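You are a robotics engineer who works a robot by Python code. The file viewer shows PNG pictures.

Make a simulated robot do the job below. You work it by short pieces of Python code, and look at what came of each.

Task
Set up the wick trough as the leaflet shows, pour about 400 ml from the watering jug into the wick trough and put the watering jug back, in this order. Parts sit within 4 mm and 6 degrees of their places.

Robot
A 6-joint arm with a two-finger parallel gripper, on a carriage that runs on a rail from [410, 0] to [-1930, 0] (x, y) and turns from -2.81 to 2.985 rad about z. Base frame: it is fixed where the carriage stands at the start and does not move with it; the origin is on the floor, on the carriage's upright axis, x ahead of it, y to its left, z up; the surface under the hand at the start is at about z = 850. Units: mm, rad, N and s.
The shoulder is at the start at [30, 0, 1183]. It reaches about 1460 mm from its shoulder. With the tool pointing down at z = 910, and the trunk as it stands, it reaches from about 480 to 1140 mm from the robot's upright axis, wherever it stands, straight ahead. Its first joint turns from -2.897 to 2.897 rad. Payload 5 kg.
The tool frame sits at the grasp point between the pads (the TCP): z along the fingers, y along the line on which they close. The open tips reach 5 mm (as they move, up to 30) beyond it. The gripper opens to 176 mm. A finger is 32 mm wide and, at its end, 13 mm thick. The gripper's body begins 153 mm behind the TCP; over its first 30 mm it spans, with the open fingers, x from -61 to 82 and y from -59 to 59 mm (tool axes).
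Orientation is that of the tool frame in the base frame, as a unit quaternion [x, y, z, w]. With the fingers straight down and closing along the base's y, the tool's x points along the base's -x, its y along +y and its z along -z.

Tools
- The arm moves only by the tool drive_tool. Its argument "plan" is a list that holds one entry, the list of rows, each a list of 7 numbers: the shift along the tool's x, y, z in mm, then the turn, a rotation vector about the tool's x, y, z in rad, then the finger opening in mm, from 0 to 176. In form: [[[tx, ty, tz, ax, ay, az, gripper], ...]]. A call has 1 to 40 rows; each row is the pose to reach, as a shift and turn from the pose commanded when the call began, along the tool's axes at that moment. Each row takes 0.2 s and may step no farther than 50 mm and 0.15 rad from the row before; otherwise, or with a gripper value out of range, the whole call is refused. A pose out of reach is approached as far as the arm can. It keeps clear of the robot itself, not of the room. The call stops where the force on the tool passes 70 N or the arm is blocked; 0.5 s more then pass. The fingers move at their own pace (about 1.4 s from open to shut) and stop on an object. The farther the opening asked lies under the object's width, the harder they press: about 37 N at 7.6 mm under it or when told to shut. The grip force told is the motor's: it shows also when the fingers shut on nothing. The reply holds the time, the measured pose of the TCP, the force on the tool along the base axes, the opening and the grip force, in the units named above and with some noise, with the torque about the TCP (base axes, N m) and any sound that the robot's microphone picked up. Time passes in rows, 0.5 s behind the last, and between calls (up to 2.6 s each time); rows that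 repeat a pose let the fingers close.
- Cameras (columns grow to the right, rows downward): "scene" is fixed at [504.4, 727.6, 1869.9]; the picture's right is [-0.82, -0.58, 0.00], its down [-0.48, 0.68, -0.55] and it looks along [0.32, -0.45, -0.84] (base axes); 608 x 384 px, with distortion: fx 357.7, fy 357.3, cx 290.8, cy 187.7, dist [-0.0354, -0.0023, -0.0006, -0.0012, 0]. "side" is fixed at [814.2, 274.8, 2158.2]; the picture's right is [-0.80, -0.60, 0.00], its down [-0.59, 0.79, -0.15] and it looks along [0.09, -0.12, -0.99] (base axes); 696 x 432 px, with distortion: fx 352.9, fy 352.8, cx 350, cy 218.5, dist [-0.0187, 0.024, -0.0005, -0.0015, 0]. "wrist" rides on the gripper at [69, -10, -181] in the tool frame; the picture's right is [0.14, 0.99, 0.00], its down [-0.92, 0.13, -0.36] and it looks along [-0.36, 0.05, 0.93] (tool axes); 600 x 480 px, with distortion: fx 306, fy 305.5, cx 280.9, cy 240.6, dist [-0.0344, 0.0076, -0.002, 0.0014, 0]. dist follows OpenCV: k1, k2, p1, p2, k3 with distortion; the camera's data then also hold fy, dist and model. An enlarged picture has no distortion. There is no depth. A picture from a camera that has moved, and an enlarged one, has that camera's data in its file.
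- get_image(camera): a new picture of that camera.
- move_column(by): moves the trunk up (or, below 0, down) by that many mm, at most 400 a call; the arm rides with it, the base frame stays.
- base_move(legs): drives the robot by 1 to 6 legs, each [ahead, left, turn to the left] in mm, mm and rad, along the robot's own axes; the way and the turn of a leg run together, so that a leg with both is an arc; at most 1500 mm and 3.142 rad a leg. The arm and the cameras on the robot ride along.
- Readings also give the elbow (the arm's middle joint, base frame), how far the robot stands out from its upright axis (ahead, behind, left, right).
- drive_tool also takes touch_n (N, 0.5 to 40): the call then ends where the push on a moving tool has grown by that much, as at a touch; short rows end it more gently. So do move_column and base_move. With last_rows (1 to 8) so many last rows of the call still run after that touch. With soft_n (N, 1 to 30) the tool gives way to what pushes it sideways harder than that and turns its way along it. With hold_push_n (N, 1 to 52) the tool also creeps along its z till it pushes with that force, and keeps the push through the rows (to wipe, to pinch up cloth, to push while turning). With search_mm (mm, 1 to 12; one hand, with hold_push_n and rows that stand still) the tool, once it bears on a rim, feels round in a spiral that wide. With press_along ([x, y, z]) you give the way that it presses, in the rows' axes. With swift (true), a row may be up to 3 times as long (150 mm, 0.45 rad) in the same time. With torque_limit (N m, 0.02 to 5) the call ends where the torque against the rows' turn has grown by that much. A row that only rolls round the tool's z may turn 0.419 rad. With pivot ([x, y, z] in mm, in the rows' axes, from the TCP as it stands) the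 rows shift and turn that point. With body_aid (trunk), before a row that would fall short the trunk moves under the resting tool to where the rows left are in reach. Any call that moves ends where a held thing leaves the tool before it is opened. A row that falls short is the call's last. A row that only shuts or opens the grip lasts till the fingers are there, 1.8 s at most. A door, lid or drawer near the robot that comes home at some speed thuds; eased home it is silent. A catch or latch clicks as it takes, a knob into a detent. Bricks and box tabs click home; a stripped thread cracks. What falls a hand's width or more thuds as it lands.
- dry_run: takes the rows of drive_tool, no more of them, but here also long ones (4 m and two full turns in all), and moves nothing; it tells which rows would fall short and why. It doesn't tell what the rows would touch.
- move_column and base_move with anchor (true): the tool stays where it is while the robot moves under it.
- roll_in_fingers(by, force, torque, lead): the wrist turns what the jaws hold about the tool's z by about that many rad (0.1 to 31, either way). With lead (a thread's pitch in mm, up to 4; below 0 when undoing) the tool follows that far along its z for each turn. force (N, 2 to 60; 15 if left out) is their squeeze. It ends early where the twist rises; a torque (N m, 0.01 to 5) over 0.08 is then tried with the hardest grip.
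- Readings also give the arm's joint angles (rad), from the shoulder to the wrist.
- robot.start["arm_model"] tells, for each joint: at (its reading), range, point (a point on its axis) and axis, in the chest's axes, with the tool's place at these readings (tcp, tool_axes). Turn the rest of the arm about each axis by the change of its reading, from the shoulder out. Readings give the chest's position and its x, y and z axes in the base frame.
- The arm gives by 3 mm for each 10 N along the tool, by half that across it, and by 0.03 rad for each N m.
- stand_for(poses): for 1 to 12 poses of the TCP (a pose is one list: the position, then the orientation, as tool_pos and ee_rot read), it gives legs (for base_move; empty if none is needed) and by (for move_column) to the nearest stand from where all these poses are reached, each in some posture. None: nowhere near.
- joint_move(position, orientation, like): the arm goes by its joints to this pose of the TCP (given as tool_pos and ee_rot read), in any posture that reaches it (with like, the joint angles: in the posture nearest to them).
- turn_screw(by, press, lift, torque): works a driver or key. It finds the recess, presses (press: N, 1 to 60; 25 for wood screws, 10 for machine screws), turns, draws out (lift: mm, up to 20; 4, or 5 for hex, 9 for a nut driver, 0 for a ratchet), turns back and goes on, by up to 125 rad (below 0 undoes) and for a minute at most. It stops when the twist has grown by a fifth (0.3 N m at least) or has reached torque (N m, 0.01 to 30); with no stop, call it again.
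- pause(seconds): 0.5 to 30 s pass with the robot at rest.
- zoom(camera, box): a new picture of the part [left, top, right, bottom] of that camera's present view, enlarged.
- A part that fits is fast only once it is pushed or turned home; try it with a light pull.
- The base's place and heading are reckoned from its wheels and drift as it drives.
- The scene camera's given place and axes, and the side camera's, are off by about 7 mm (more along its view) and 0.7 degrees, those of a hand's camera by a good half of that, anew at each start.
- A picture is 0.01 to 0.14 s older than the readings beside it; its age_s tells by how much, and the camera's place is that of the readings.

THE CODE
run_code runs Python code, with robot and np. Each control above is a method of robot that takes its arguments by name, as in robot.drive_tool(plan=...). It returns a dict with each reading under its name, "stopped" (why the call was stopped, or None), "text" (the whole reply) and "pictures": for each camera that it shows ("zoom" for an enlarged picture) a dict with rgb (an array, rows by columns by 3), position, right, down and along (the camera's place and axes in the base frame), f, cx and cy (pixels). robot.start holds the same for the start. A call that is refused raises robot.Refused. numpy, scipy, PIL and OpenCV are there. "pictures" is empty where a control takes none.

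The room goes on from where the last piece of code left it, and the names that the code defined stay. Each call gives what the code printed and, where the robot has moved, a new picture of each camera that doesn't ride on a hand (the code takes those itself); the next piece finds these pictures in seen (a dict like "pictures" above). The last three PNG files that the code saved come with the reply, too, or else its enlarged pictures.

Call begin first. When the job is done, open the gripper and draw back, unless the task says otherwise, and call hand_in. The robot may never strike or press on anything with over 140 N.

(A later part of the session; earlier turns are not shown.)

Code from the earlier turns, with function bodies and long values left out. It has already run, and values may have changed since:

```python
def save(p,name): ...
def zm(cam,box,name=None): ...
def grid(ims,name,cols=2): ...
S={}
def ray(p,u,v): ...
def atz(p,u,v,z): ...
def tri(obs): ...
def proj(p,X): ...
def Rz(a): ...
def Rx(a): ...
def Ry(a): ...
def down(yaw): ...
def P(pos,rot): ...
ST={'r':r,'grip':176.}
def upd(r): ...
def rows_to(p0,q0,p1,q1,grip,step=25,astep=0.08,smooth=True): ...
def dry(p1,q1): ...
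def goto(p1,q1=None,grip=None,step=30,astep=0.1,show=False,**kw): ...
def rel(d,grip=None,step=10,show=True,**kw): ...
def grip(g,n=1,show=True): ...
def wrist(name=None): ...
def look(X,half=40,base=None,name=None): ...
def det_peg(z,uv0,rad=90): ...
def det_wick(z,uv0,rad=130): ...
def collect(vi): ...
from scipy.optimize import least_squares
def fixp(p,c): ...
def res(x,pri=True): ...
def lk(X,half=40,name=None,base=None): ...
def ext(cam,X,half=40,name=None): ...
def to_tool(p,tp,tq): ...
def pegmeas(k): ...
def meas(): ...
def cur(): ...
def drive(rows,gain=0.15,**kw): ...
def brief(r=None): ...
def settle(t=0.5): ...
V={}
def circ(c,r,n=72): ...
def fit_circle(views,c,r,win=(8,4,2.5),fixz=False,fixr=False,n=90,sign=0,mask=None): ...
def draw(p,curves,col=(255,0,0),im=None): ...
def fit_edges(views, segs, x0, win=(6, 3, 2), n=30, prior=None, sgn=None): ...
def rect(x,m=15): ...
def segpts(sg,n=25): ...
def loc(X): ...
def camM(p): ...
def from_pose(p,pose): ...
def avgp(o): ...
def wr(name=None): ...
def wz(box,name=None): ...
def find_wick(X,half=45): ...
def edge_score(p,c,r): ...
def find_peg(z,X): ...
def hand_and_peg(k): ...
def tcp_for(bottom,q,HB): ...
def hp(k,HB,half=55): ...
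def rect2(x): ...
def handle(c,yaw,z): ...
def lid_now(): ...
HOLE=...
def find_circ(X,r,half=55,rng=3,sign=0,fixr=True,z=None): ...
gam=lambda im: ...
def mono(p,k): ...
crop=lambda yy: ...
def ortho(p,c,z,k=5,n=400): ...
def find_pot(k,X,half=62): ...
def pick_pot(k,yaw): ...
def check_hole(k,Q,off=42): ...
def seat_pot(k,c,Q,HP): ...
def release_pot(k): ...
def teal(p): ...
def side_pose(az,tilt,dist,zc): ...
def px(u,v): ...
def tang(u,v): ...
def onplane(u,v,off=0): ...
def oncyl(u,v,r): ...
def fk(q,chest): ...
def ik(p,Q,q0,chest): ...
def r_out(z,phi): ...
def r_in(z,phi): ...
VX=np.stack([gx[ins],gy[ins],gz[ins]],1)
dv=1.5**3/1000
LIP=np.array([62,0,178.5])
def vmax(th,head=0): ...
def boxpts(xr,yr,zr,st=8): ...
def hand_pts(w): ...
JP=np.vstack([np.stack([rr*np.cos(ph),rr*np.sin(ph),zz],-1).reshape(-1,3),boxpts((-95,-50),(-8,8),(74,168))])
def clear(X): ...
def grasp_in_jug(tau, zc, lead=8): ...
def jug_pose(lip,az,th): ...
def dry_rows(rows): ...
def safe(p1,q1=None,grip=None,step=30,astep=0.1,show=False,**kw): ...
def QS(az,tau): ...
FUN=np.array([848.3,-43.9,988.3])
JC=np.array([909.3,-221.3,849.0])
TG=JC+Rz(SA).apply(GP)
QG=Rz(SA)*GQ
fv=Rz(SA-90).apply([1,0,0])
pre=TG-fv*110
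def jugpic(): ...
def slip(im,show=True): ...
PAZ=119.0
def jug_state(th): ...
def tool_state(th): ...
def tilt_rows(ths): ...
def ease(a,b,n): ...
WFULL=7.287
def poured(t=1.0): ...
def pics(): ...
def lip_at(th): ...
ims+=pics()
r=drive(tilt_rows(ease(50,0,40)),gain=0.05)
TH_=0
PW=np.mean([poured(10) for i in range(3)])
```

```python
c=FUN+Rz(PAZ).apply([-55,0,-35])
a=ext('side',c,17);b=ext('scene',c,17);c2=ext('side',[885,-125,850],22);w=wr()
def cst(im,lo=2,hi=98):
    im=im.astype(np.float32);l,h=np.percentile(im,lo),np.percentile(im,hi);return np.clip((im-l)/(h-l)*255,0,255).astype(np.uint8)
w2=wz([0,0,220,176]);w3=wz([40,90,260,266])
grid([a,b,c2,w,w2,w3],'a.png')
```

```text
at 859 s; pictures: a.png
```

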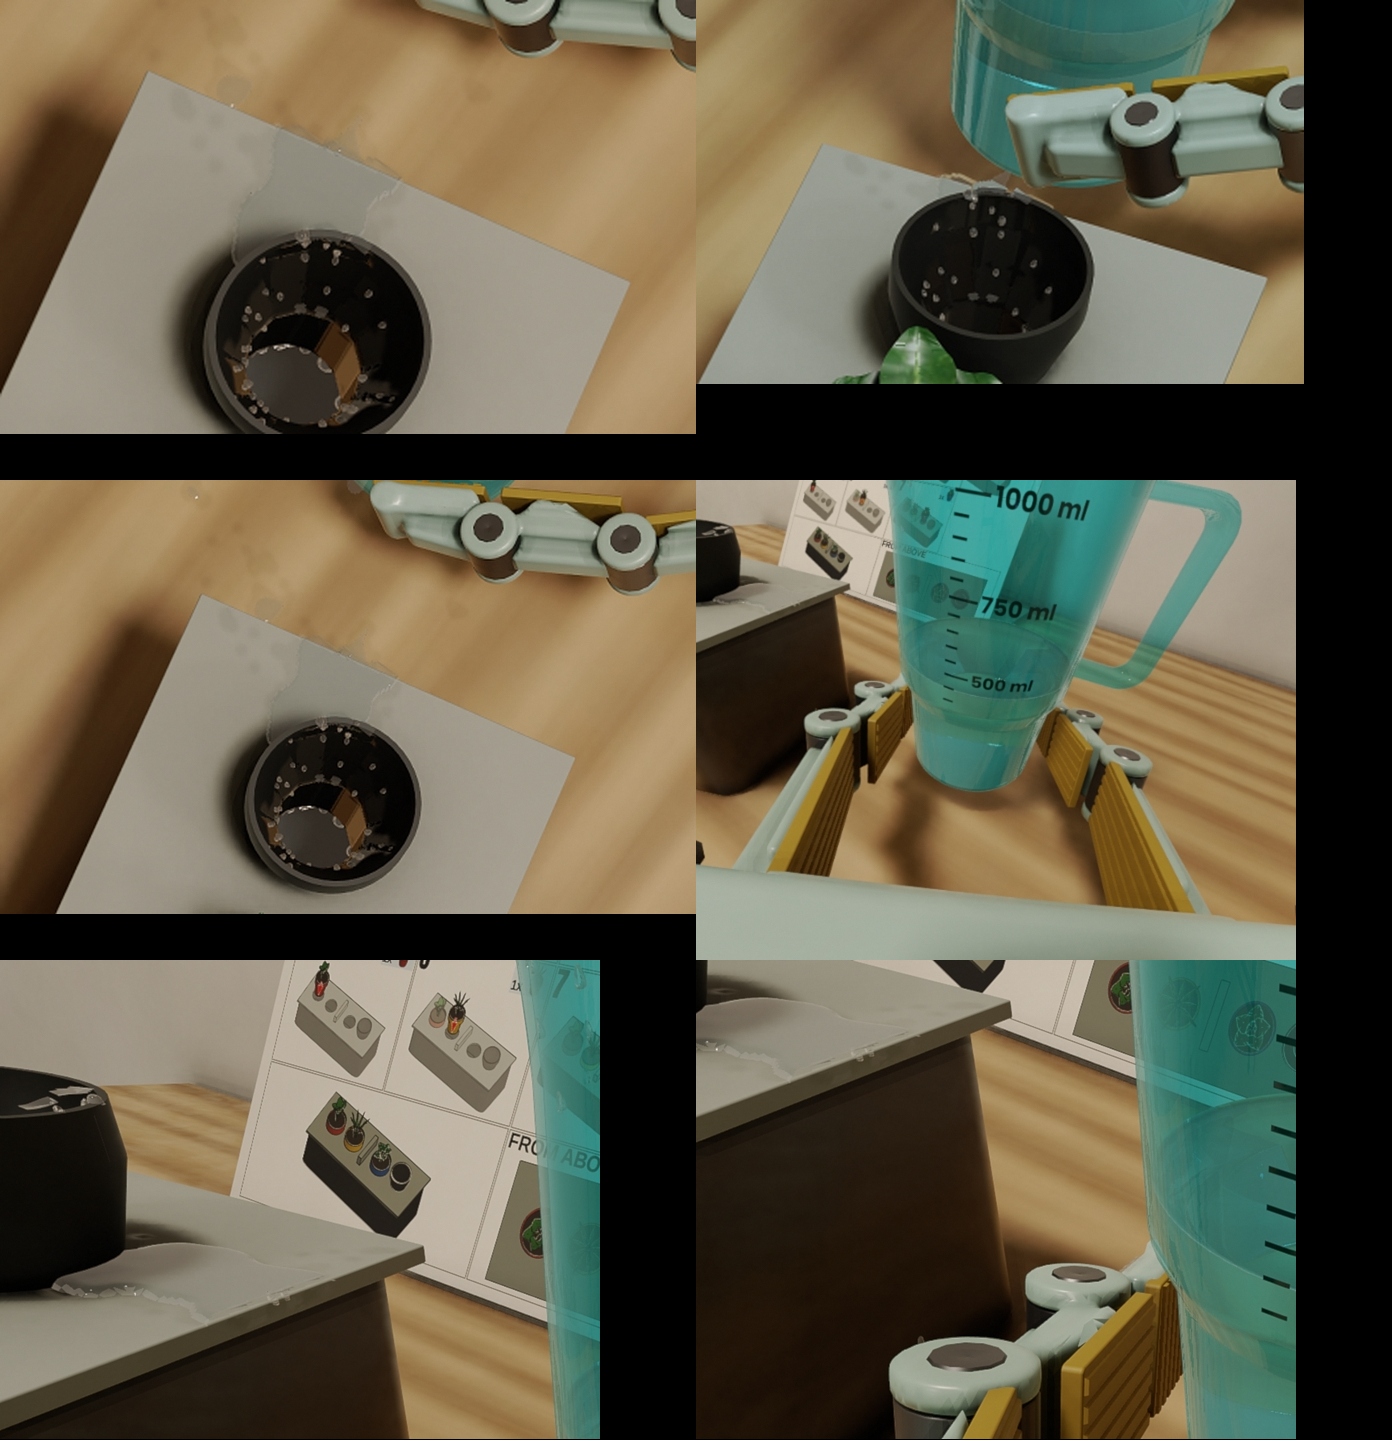

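```python
ths=np.arange(40,80,1.0);hs=np.arange(-6,20.1,1.0)
def vtab(th):
    up=np.array([-np.sin(np.radians(th)),0,np.cos(np.radians(th))]);d=np.sort((VX-LIP)@up)
    return np.searchsorted(d,hs)*dv
VT=np.array([vtab(t) for t in ths])
def head(th,Vv):
    i=np.clip(th-40,0,38.999);a=int(i);row=VT[a]*(1-(i-a))+VT[a+1]*(i-a);return np.interp(Vv,row,hs)
def sim(tk,thk,V0,par,n):
    C,h0,k=par;dt=0.05;tt=np.arange(tk[0],tk[-1],dt);Vv=V0;o=[];qq=[]
    for t in tt:
        th=np.interp(t-0.26,tk,thk);h=head(th,Vv)-h0-k*(th-58)
        Qf=abs(C)*max(h,0)**n;Vv-=Qf*dt;o.append(V0-Vv);qq.append(Qf)
    return tt,np.array(o),np.array(qq)
tk=[757.8,761.4,768.6,772.6,773.8,777.2,786.5,790.9,794.1,794.5,794.9,795.7,798]
thk=[45,50.5,50.5,54.5,54.5,58,58,62.5,62.5,60.7,56.2,50,50]
obs=[(762,-1,15),(763,18,15),(764,16,15),(768.1,13,15),(773.2,41.5,15),(778.15,101.6,12),(779.65,111.8,12),(781.15,117.9,12),(782.65,115.9,12),(791.85,179,12),(793.35,229,12),(797.9,225,3)]
FITS=[]
for n in (1.5,2,2.5):
    for kfix in (0,None):
        def f(x):
            tt,o,qq=sim(tk,thk,660,[x[0],x[1],x[2] if kfix is None else 0],n)
            return [(np.interp(t,tt,o)-v)/s_ for t,v,s_ in obs]+[x[2]/0.15,(np.interp(764.5,tt,qq)-1)/1,(np.interp(783.4,tt,qq)-3)/2]
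        s_=least_squares(f,[0.5,2.5,0],diff_step=1e-2,x_scale=[.2,1,.1]);par=[s_.x[0],s_.x[1],s_.x[2] if kfix is None else 0]
        FITS.append((par,n));print(n,np.round(par,3),round(s_.cost,2))
def plan(end,T):
    return list(ease(56,64,7))[:5]+list(np.linspace(63.6,end,T))
for end,T,hold in ((70,22,5),(70.5,22,5),(70.5,24,3),(71,22,3)):
    seq=[56.7,58,59.6,61.2,62.6,63.6]+list(np.linspace(64.2,end,T))+[end]*hold+[end-1.5,end-4.5,end-8,end-11,end-13.5,end-15,end-15.5]
    t_=np.arange(len(seq)+1)*0.2
    out=[sim(list(t_)+[t_[-1]+2],[56]+seq+[seq[-1]],435,p_,n) for p_,n in FITS]
    print(end,T,hold,[round(o[1][-1]) for o in out],'Qmax',[round(o[2].max()) for o in out])
print(out[2][2][::4].round())
def lip_at(th):
    h=np.interp(th,[40,46,56,62,70],[32,27,19,15.5,12.5]);b=np.interp(th,[40,50,57],[10,7,-2])
    return FUN+[0,0,h]-Rz(PAZ).apply([b,0,0])
for th in (36,40,46,50,54,57,60,64,68,71):
    jp,jq=jug_state(th);tp,tq=tool_state(th);print(th,[float(v) for v in clear(jp+jq.apply(JP)).values()],[float(v) for v in clear(tp+tq.apply(hand_pts(85))).values()])
```

```text
1.5 [1.072 2.899 0.   ] 3.98
1.5 [1.106 2.968 0.008] 3.98
2 [0.359 2.107 0.   ] 3.87
2 [ 0.359  2.103 -0.   ] 3.87
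2.5 [-0.105  1.231  0.   ] 3.82
2.5 [-0.102  1.171 -0.005] 3.82
70 22 5 [142, 142, 151, 151, 155, 155] Qmax [31, 31, 33, 33, 34, 34]
70.5 22 5 [150, 150, 160, 160, 165, 165] Qmax [33, 33, 36, 36, 37, 37]
70.5 24 3 [145, 145, 155, 155, 160, 160] Qmax [31, 31, 33, 33, 34, 34]
71 22 3 [149, 149, 160, 160, 167, 167] Qmax [36, 36, 38, 38, 40, 40]
[ 0.  0.  0.  0.  0.  0.  5. 11. 16. 19. 21. 22. 24. 25. 27. 28. 29. 30. 31. 33. 33. 34. 35. 36. 36. 37. 37. 38. 38. 38. 36. 32. 29. 17.  1.  0.  0.
  0.  0.  0.  0.  0.  0.  0.  0.  0.  0.  0.  0.]
36 [19.6, 25.4, 63.1, 45.5] [17.4, 49.8, 122.4, 39.4]
40 [12.0, 15.0, 51.4, 47.4] [12.6, 45.1, 117.8, 38.5]
46 [16.2, 13.5, 49.6, 56.8] [20.7, 52.9, 125.8, 43.8]
50 [18.8, 12.4, 48.4, 63.8] [25.6, 57.7, 130.6, 48.2]
54 [19.0, 9.3, 43.4, 71.4] [26.4, 58.2, 131.2, 53.2]
57 [19.6, 7.5, 39.7, 77.5] [26.7, 58.4, 131.3, 57.5]
60 [22.5, 7.9, 39.7, 84.3] [30.5, 61.9, 135.0, 62.5]
64 [26.7, 8.4, 39.7, 94.1] [35.1, 66.3, 139.4, 69.9]
68 [30.9, 9.3, 39.6, 104.6] [39.2, 70.3, 138.5, 78.2]
71 [34.4, 10.4, 39.4, 113.0] [41.8, 72.9, 137.9, 85.0]
at 859 s; pictures: none, as the robot has not moved
```

```python
def mkseq(end,T=22,hold=3): return [57.7,59.2,61,62.7,64,64.9]+list(np.linspace(65.4,end,T))+[end]*hold+[end-1.5,end-4.5,end-8,end-11,58.5,57.4,57]
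for end in (71,71.3,71.6,71.9):
    seq=mkseq(end);t_=np.arange(len(seq)+1)*0.2
    out=[sim(list(t_)+[t_[-1]+2],[57]+seq+[seq[-1]],435,p_,n) for p_,n in FITS[::2]]
    print(end,len(seq),[round(o[1][-1]) for o in out],'Qmax',[round(o[2].max()) for o in out])
r=drive(tilt_rows(ease(0,41,38)),gain=0.05);assert not r['stopped']
r=drive(tilt_rows(ease(41,57,22)),gain=0.05,touch_n=4);assert not r['stopped']
TH_=57;settle(2);print(poured(5),slip(jugpic()));brief()
print(dry_rows(tilt_rows(mkseq(71.6))))
A1=ext('scene',FUN+[8,-15,10],20);A2=ext('side',FUN+[8,-15,10],20)
grid([A1,A2],'a.png')
```

```text
71 38 [156, 167, 172] Qmax [32, 33, 34]
71.3 38 [161, 172, 178] Qmax [33, 35, 36]
71.6 38 [166, 178, 184] Qmax [35, 37, 37]
71.9 38 [170, 183, 190] Qmax [36, 38, 39]
216.8195718654435 [(0, 0, 0.98)]
t 878.6 pos [ 913.8 -178.2  981.4] cmd [ 914.2 -178.5  982.2] rpy [ 78.63  31.18 -81.93] F [0.9, -0.2, -5.7] mF [-0.03, 0.13, -5.14] T [-0.13, -0.03, -0.01] open 85.3 gf 35.3
every row is in reach
at 879 s; pictures: scene, side, a.png
```

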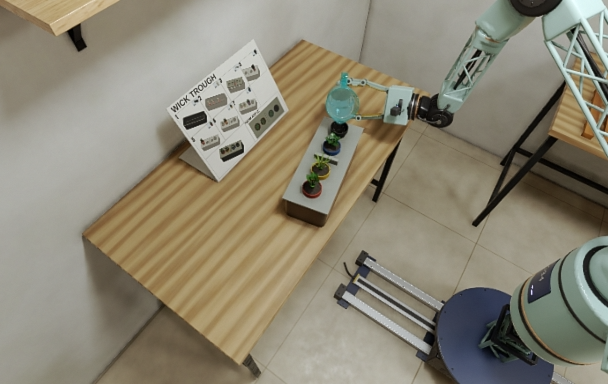

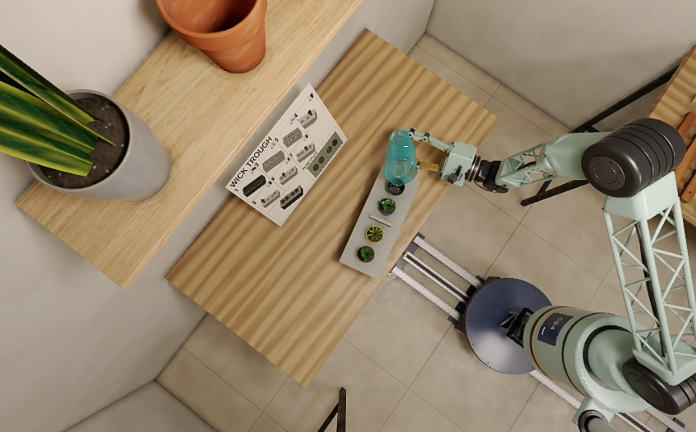

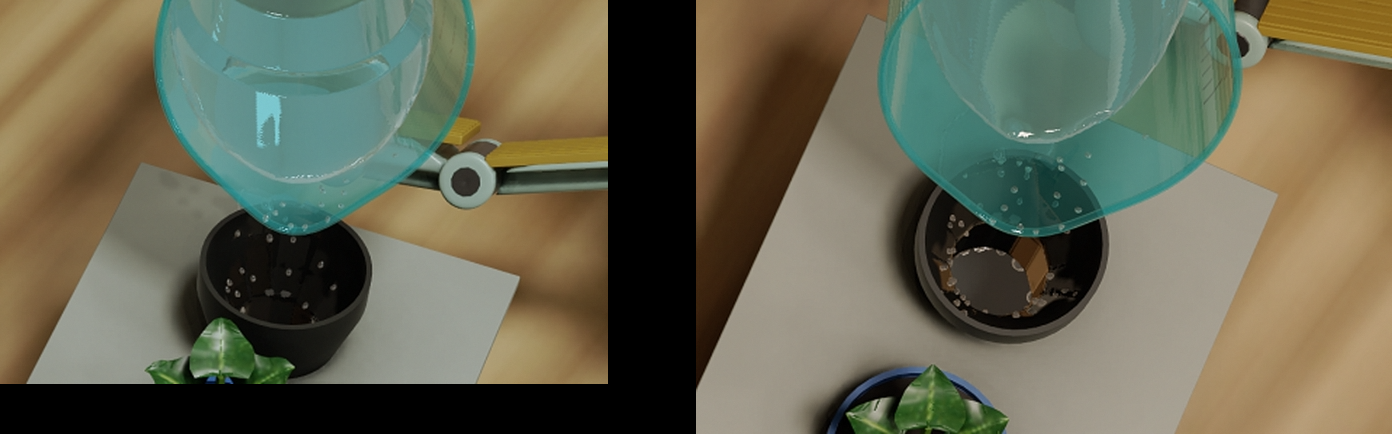

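```python
r=drive(tilt_rows(mkseq(71.6)),gain=0.0);brief();TH_=57
ims=pics()
settle(3)
P2=[poured(10) for i in range(3)];print(np.round(P2,1),np.mean(P2),slip(jugpic()))
ims+=pics()
grid(ims,'a.png')
```

```text
t 886.6 pos [ 913.9 -177.8  981.8] cmd [ 914.2 -178.5  982.2] rpy [ 78.56  31.02 -82.18] F [-0.3, -0.5, -2.5] mF None T [-0.06, 0.0, 0.02] open 85.3 gf 34.5
[407.4 399.3 410.5] 405.74243968739376 [(0, 0, 0.98)]
at 920 s; pictures: scene, side, a.png
```

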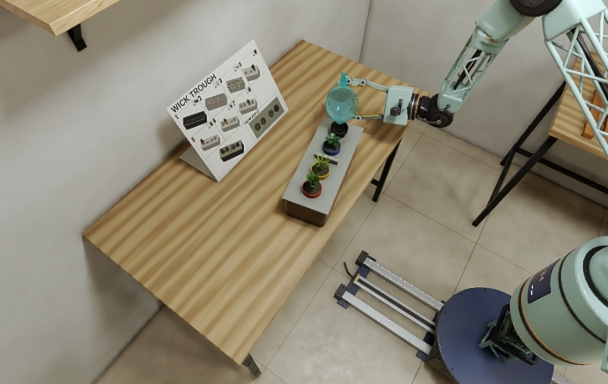

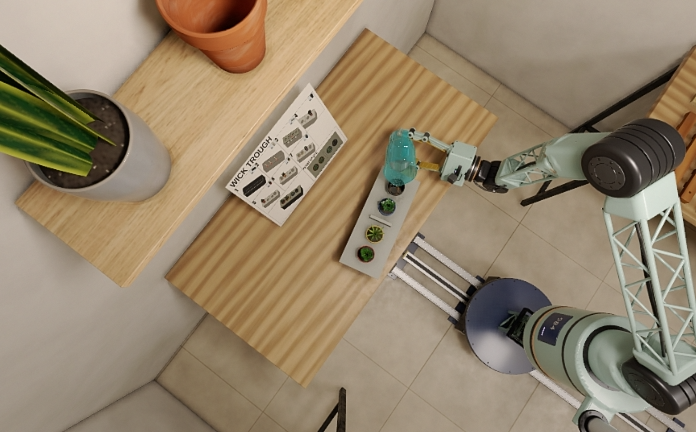

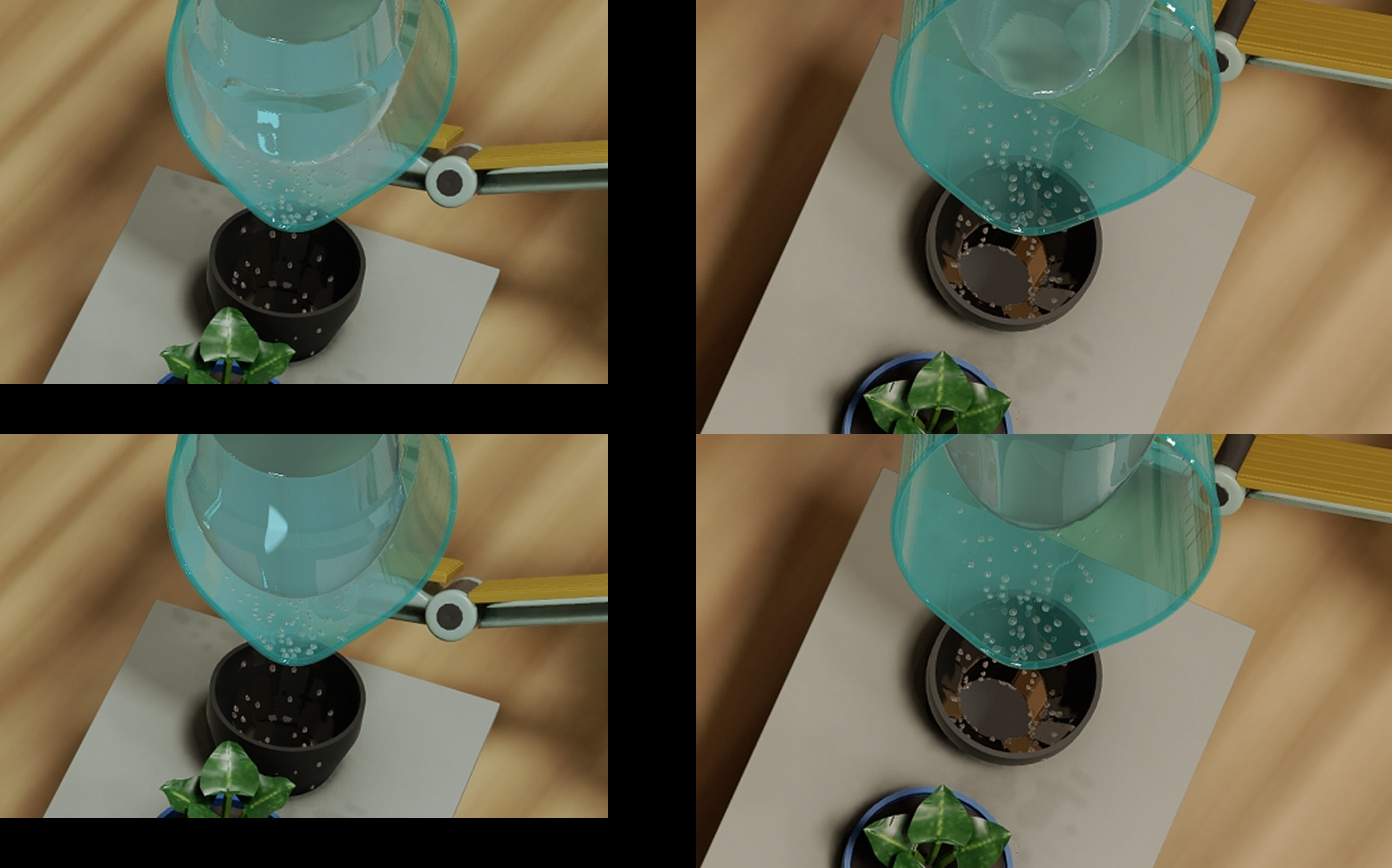

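```python
r=drive(tilt_rows(ease(57,40,20)),gain=0.05);assert not r['stopped']
r=drive(tilt_rows(ease(40,0,38)),gain=0.05);assert not r['stopped']
TH_=0;settle(2)
P3=[poured(10) for i in range(3)];print(np.round(P3,1),np.mean(P3),slip(jugpic()))
safe(TG+[0,0,7],QG,step=3)
r=goto(TG-[0,0,5],QG,step=0.6,touch_n=4,show=True)
brief(settle(2))
z=lk(JC+[0,0,55],130)
grid([draw(z,[circ(JC,40.5,36),circ(JC+[0,0,69],49.3,36)]),ext('scene',JC+[0,0,70],34),ext('side',FUN+[10,-30,-30],26)],'a.png')
```

```text
[409.5 403.4 405.4] 406.0822290180088 [(0, 0, 0.91)]
t 969.7 pos [ 903.4 -223.4  887.7] cmd [ 902.5 -224.8  887.7] rpy [   0.04   71.92 -152.97] F [0.1, 0.5, -4.0] mF None T [0.01, 0.01, 0.03] open 85.3 gf 34.5
   >> ["stopped in row 18: the force on the tool changed by as much as was asked; the commanded pose now lies on the row's line, as far along as the tool got"]
t 971.7 pos [ 903.7 -223.4  887.6] cmd [ 902.5 -224.8  887.7] rpy [  -0.03   72.02 -153.29] F [1.1, -0.6, -0.3] mF [0.08, 0.05, -1.86] T [0.08, 0.04, -0.01] open 85.3 gf 34.8
at 972 s; pictures: scene, side, a.png
```

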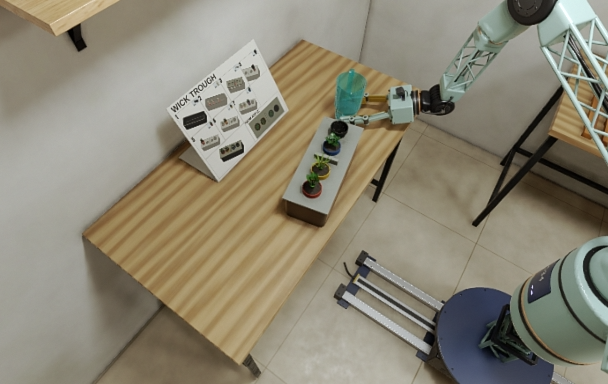

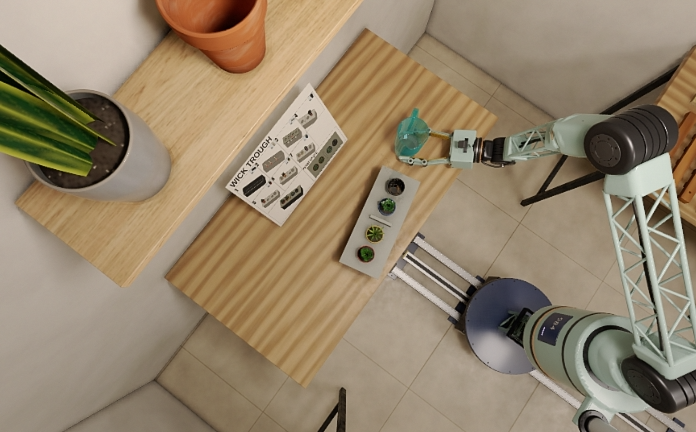

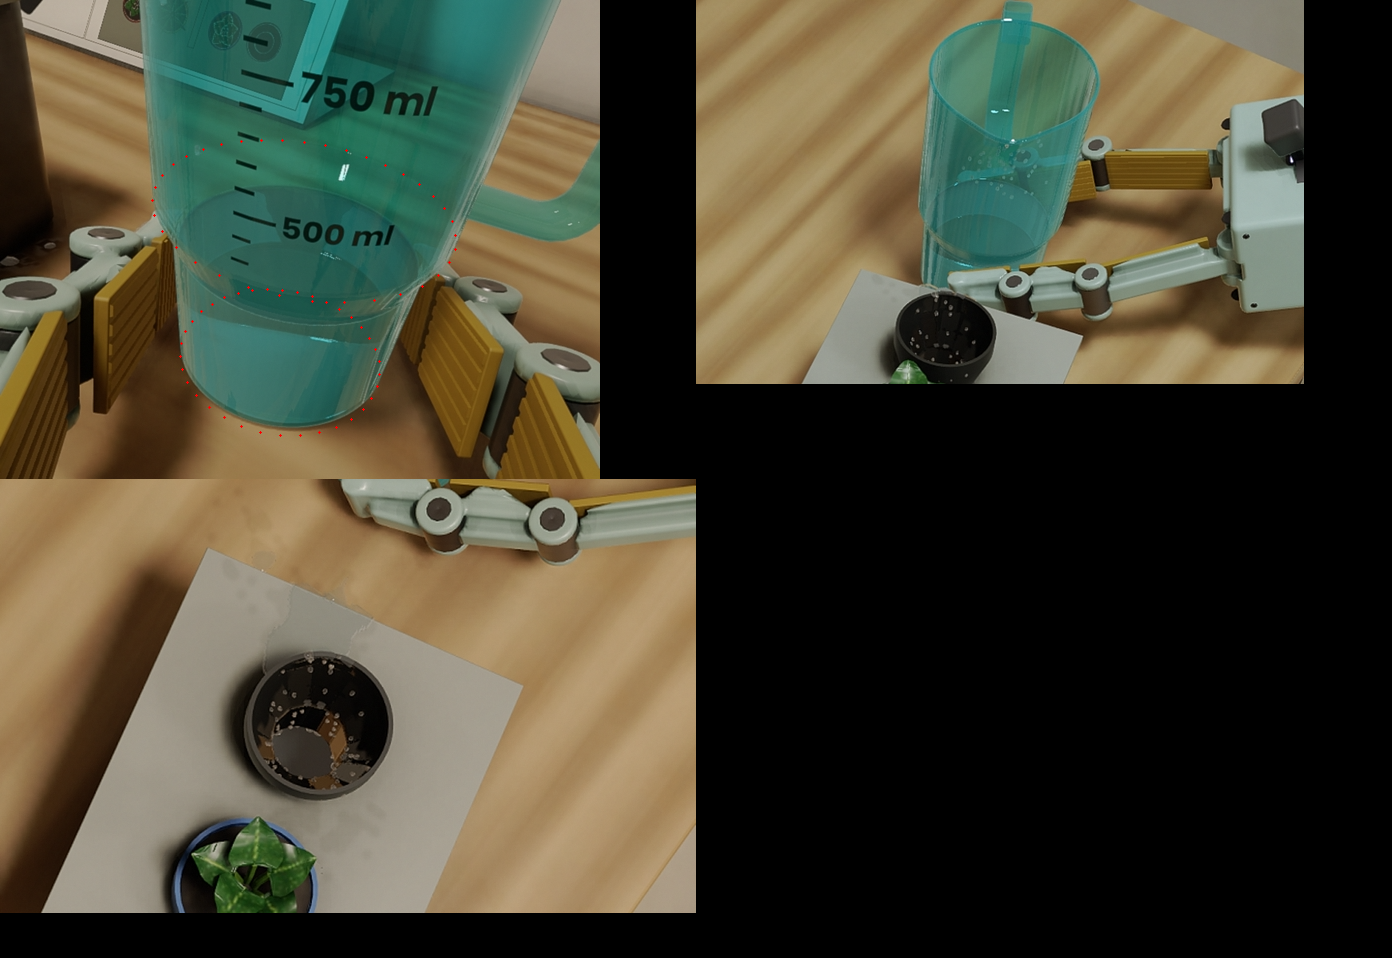

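```python
rel([0,0,-0.5],step=0.5);brief(settle(1))
r=drive([[0,0,0,0,0,0,g_] for g_ in (82,86,90,96,104,114,114)]);brief(settle(1))
assert ST['r']['opening']>110
p,q=cur()
safe(p-fv*50+[0,0,1],QG,step=5,touch_n=4)
safe(pre,QG,step=10);settle(1)
b=wr();z=lk(JC+[0,0,40],80)
tw=lk([870,-120,850],75)
grid([draw(b,[circ(JC,40.5,36)]),draw(z,[circ(JC,40.5,36),circ(JC+[0,0,55],41.2,36)]),tw,ext('side',[880,-150,900],45)],'a.png');brief()
```

```text
t 972.0 pos [ 903.7 -223.5  887.6] cmd [ 902.7 -224.6  887.2] rpy [  -0.03   72.02 -153.29] F [0.3, 0.0, 0.2] mF None T [0.11, 0.04, -0.01] open 85.3 gf 34.5
t 973.0 pos [ 903.7 -223.5  887.6] cmd [ 902.7 -224.6  887.2] rpy [  -0.03   72.02 -153.29] F [0.9, -0.3, -0.4] mF [0.03, -0.32, -0.07] T [0.11, 0.06, 0.05] open 85.3 gf 34.4
t 976.4 pos [ 902.8 -225.   886.5] cmd [ 902.7 -224.6  887.2] rpy [  -0.03   72.02 -153.29] F [0.1, 0.4, 0.1] mF [-0.12, 0.19, -0.22] T [-0.02, -0.01, 0.0] open 114.1 gf 0.1
t 982.5 pos [ 803.4 -275.3  885.9] cmd [ 804.3 -274.8  886.8] rpy [  -0.04   71.93 -152.89] F [0.2, -0.5, -0.3] mF [-0.05, -0.07, -0.04] T [0.0, 0.01, 0.0] open 114.1 gf 0.0
at 983 s; pictures: scene, side, a.png
```

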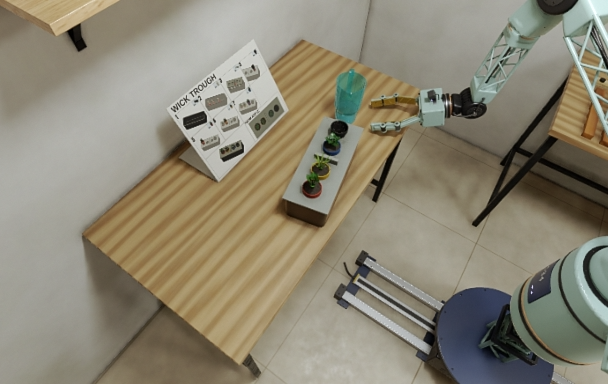

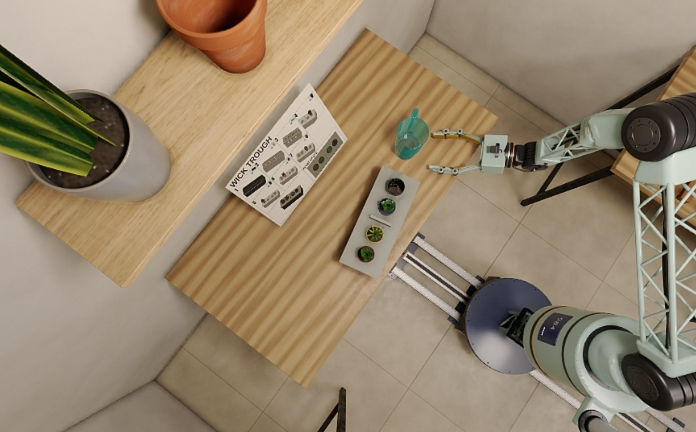

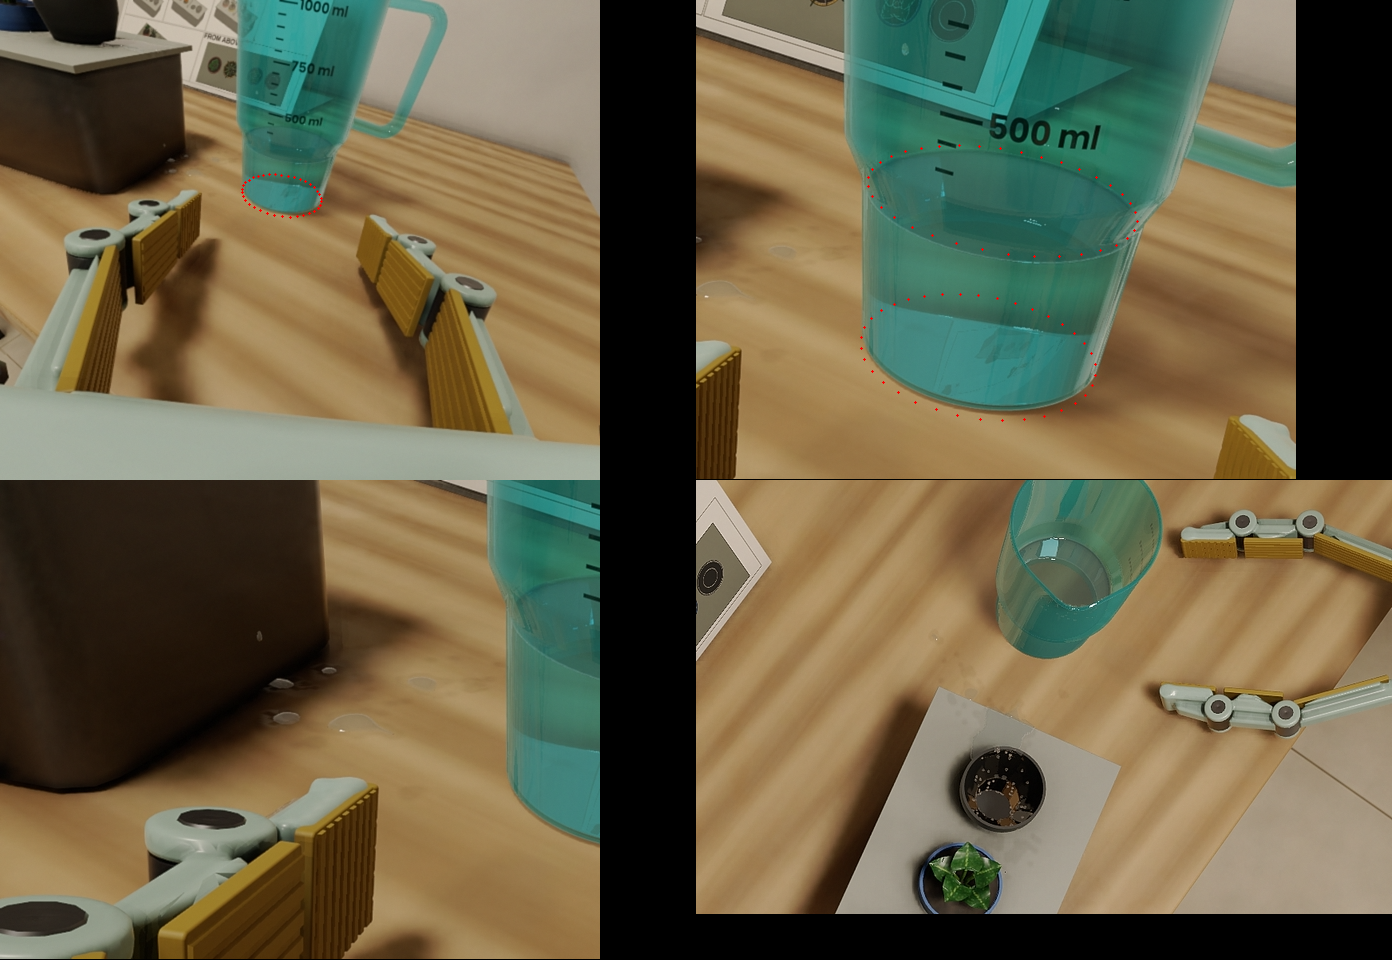

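```python
safe(np.r_[pre[:2]-fv[:2]*30,1080],QG,step=15)
safe([850,40,1170],QS(15,58),grip=176,step=20,astep=0.06);settle(1)
b=wr();ims=[b,lk([823,78,970],125)]
for k in ('red','yellow','blue'):
    X,sc,z=find_pot(k,np.r_[HOLE[k][:2]-[0.6,0],973.5],45);print(k,None if X is None else (X[:3]-HOLE[k]).round(1),round(sc))
X,sc,z=find_circ(FUN,29.9,45,sign=0);print('funnel',(X[:3]-FUN).round(1))
safe([640,-180,1230],QS(15,58),step=22);settle(1);brief()
s1=zm('scene',[320,55,430,140]);s2=zm('scene',[270,110,380,235])
grid(ims+[S['jug'],s1,S['trough'],s2],'a.png')
```

```text
red [-1.5  0.1 20. ] 37
yellow [-1.3 -0.1 20. ] 69
blue [-1.5 -1.3 20. ] 27
funnel [-0.4 -0.6  0. ]
t 996.7 pos [ 639.3 -179.4 1228.2] cmd [ 639.7 -180.1 1229.8] rpy [   0.23   32.31 -164.73] F [-0.3, 0.4, 0.5] mF [0.03, 0.19, -0.22] T [-0.01, 0.02, -0.01] open 176.1 gf 0.0
at 997 s; pictures: scene, side, a.png
```

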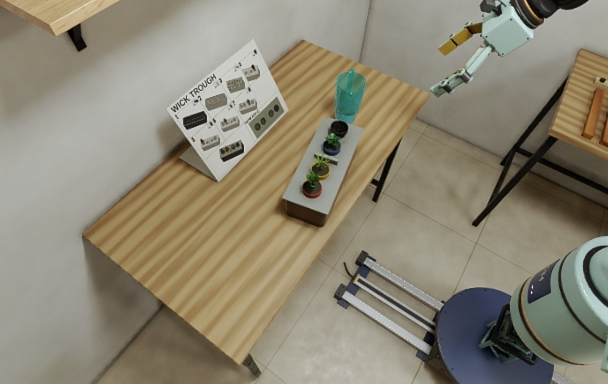

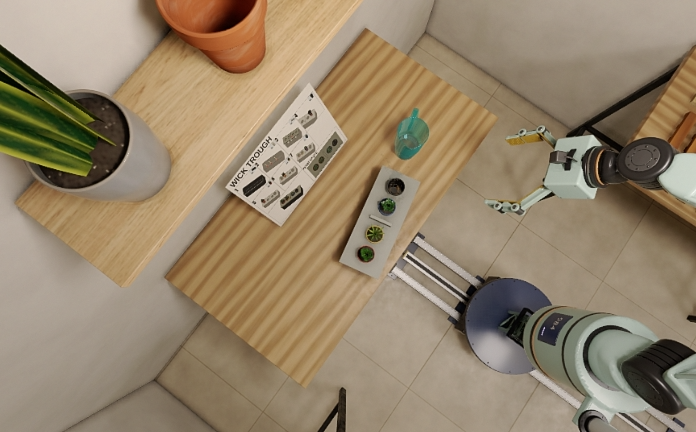

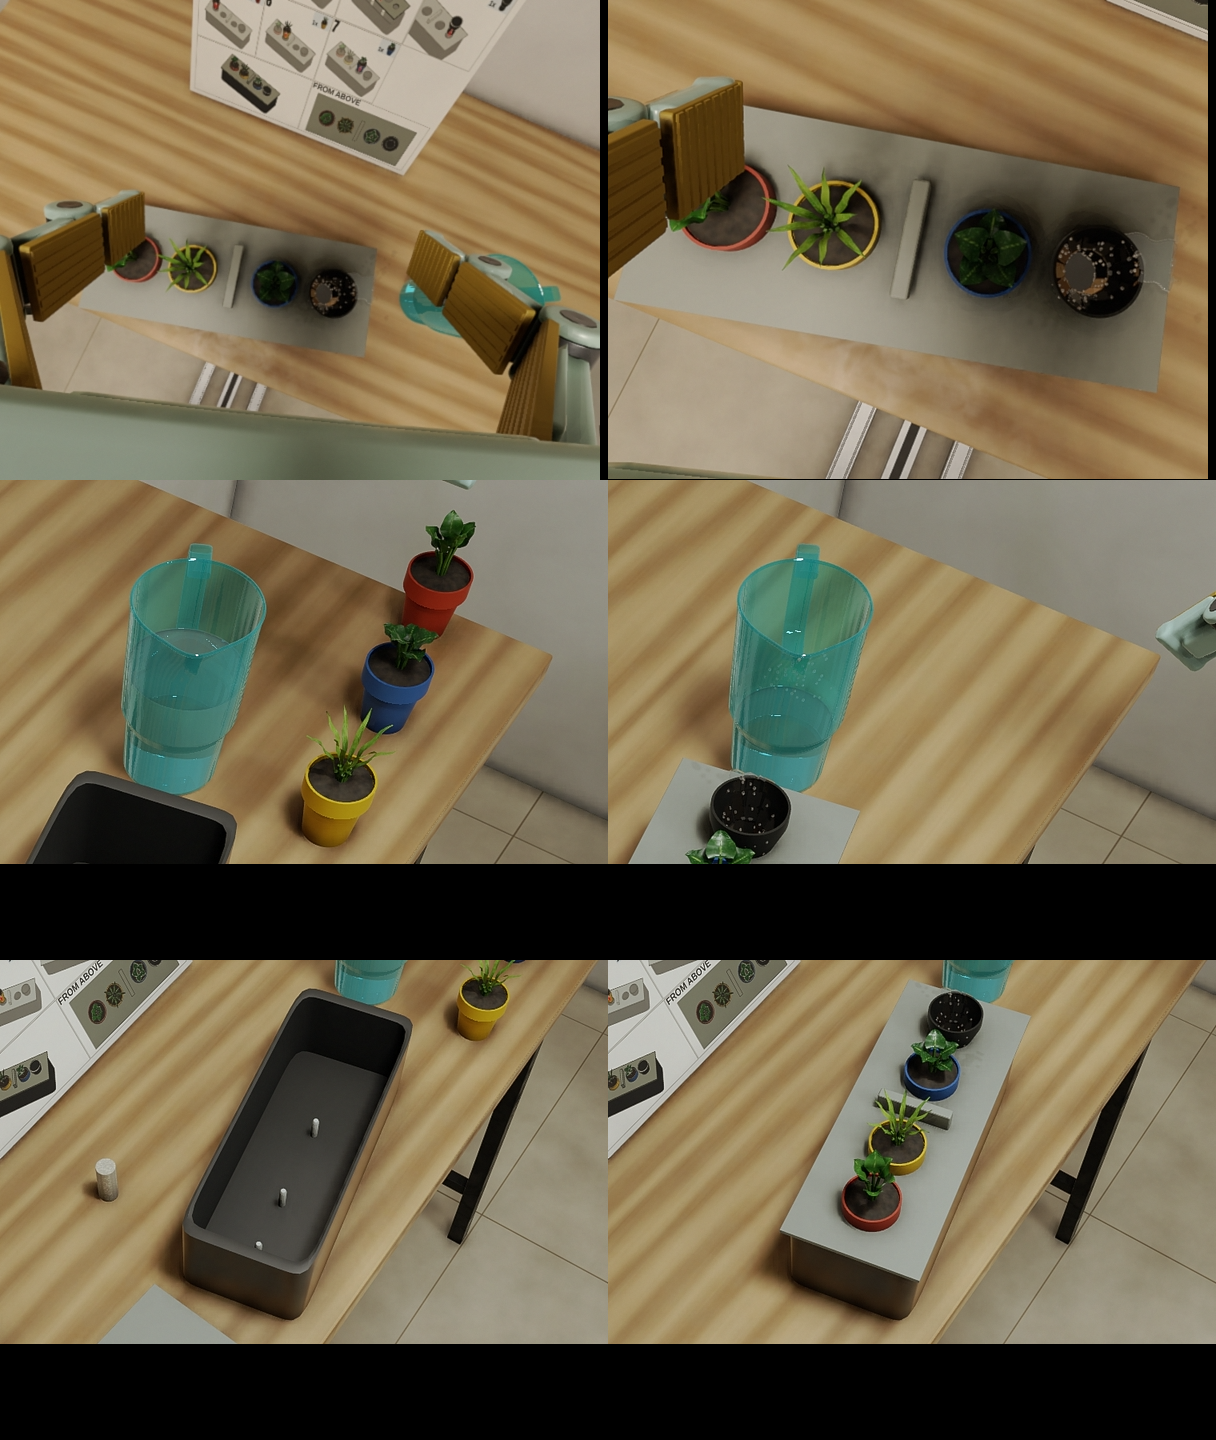

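Request:
hand_in()

```text
Handed in.
```

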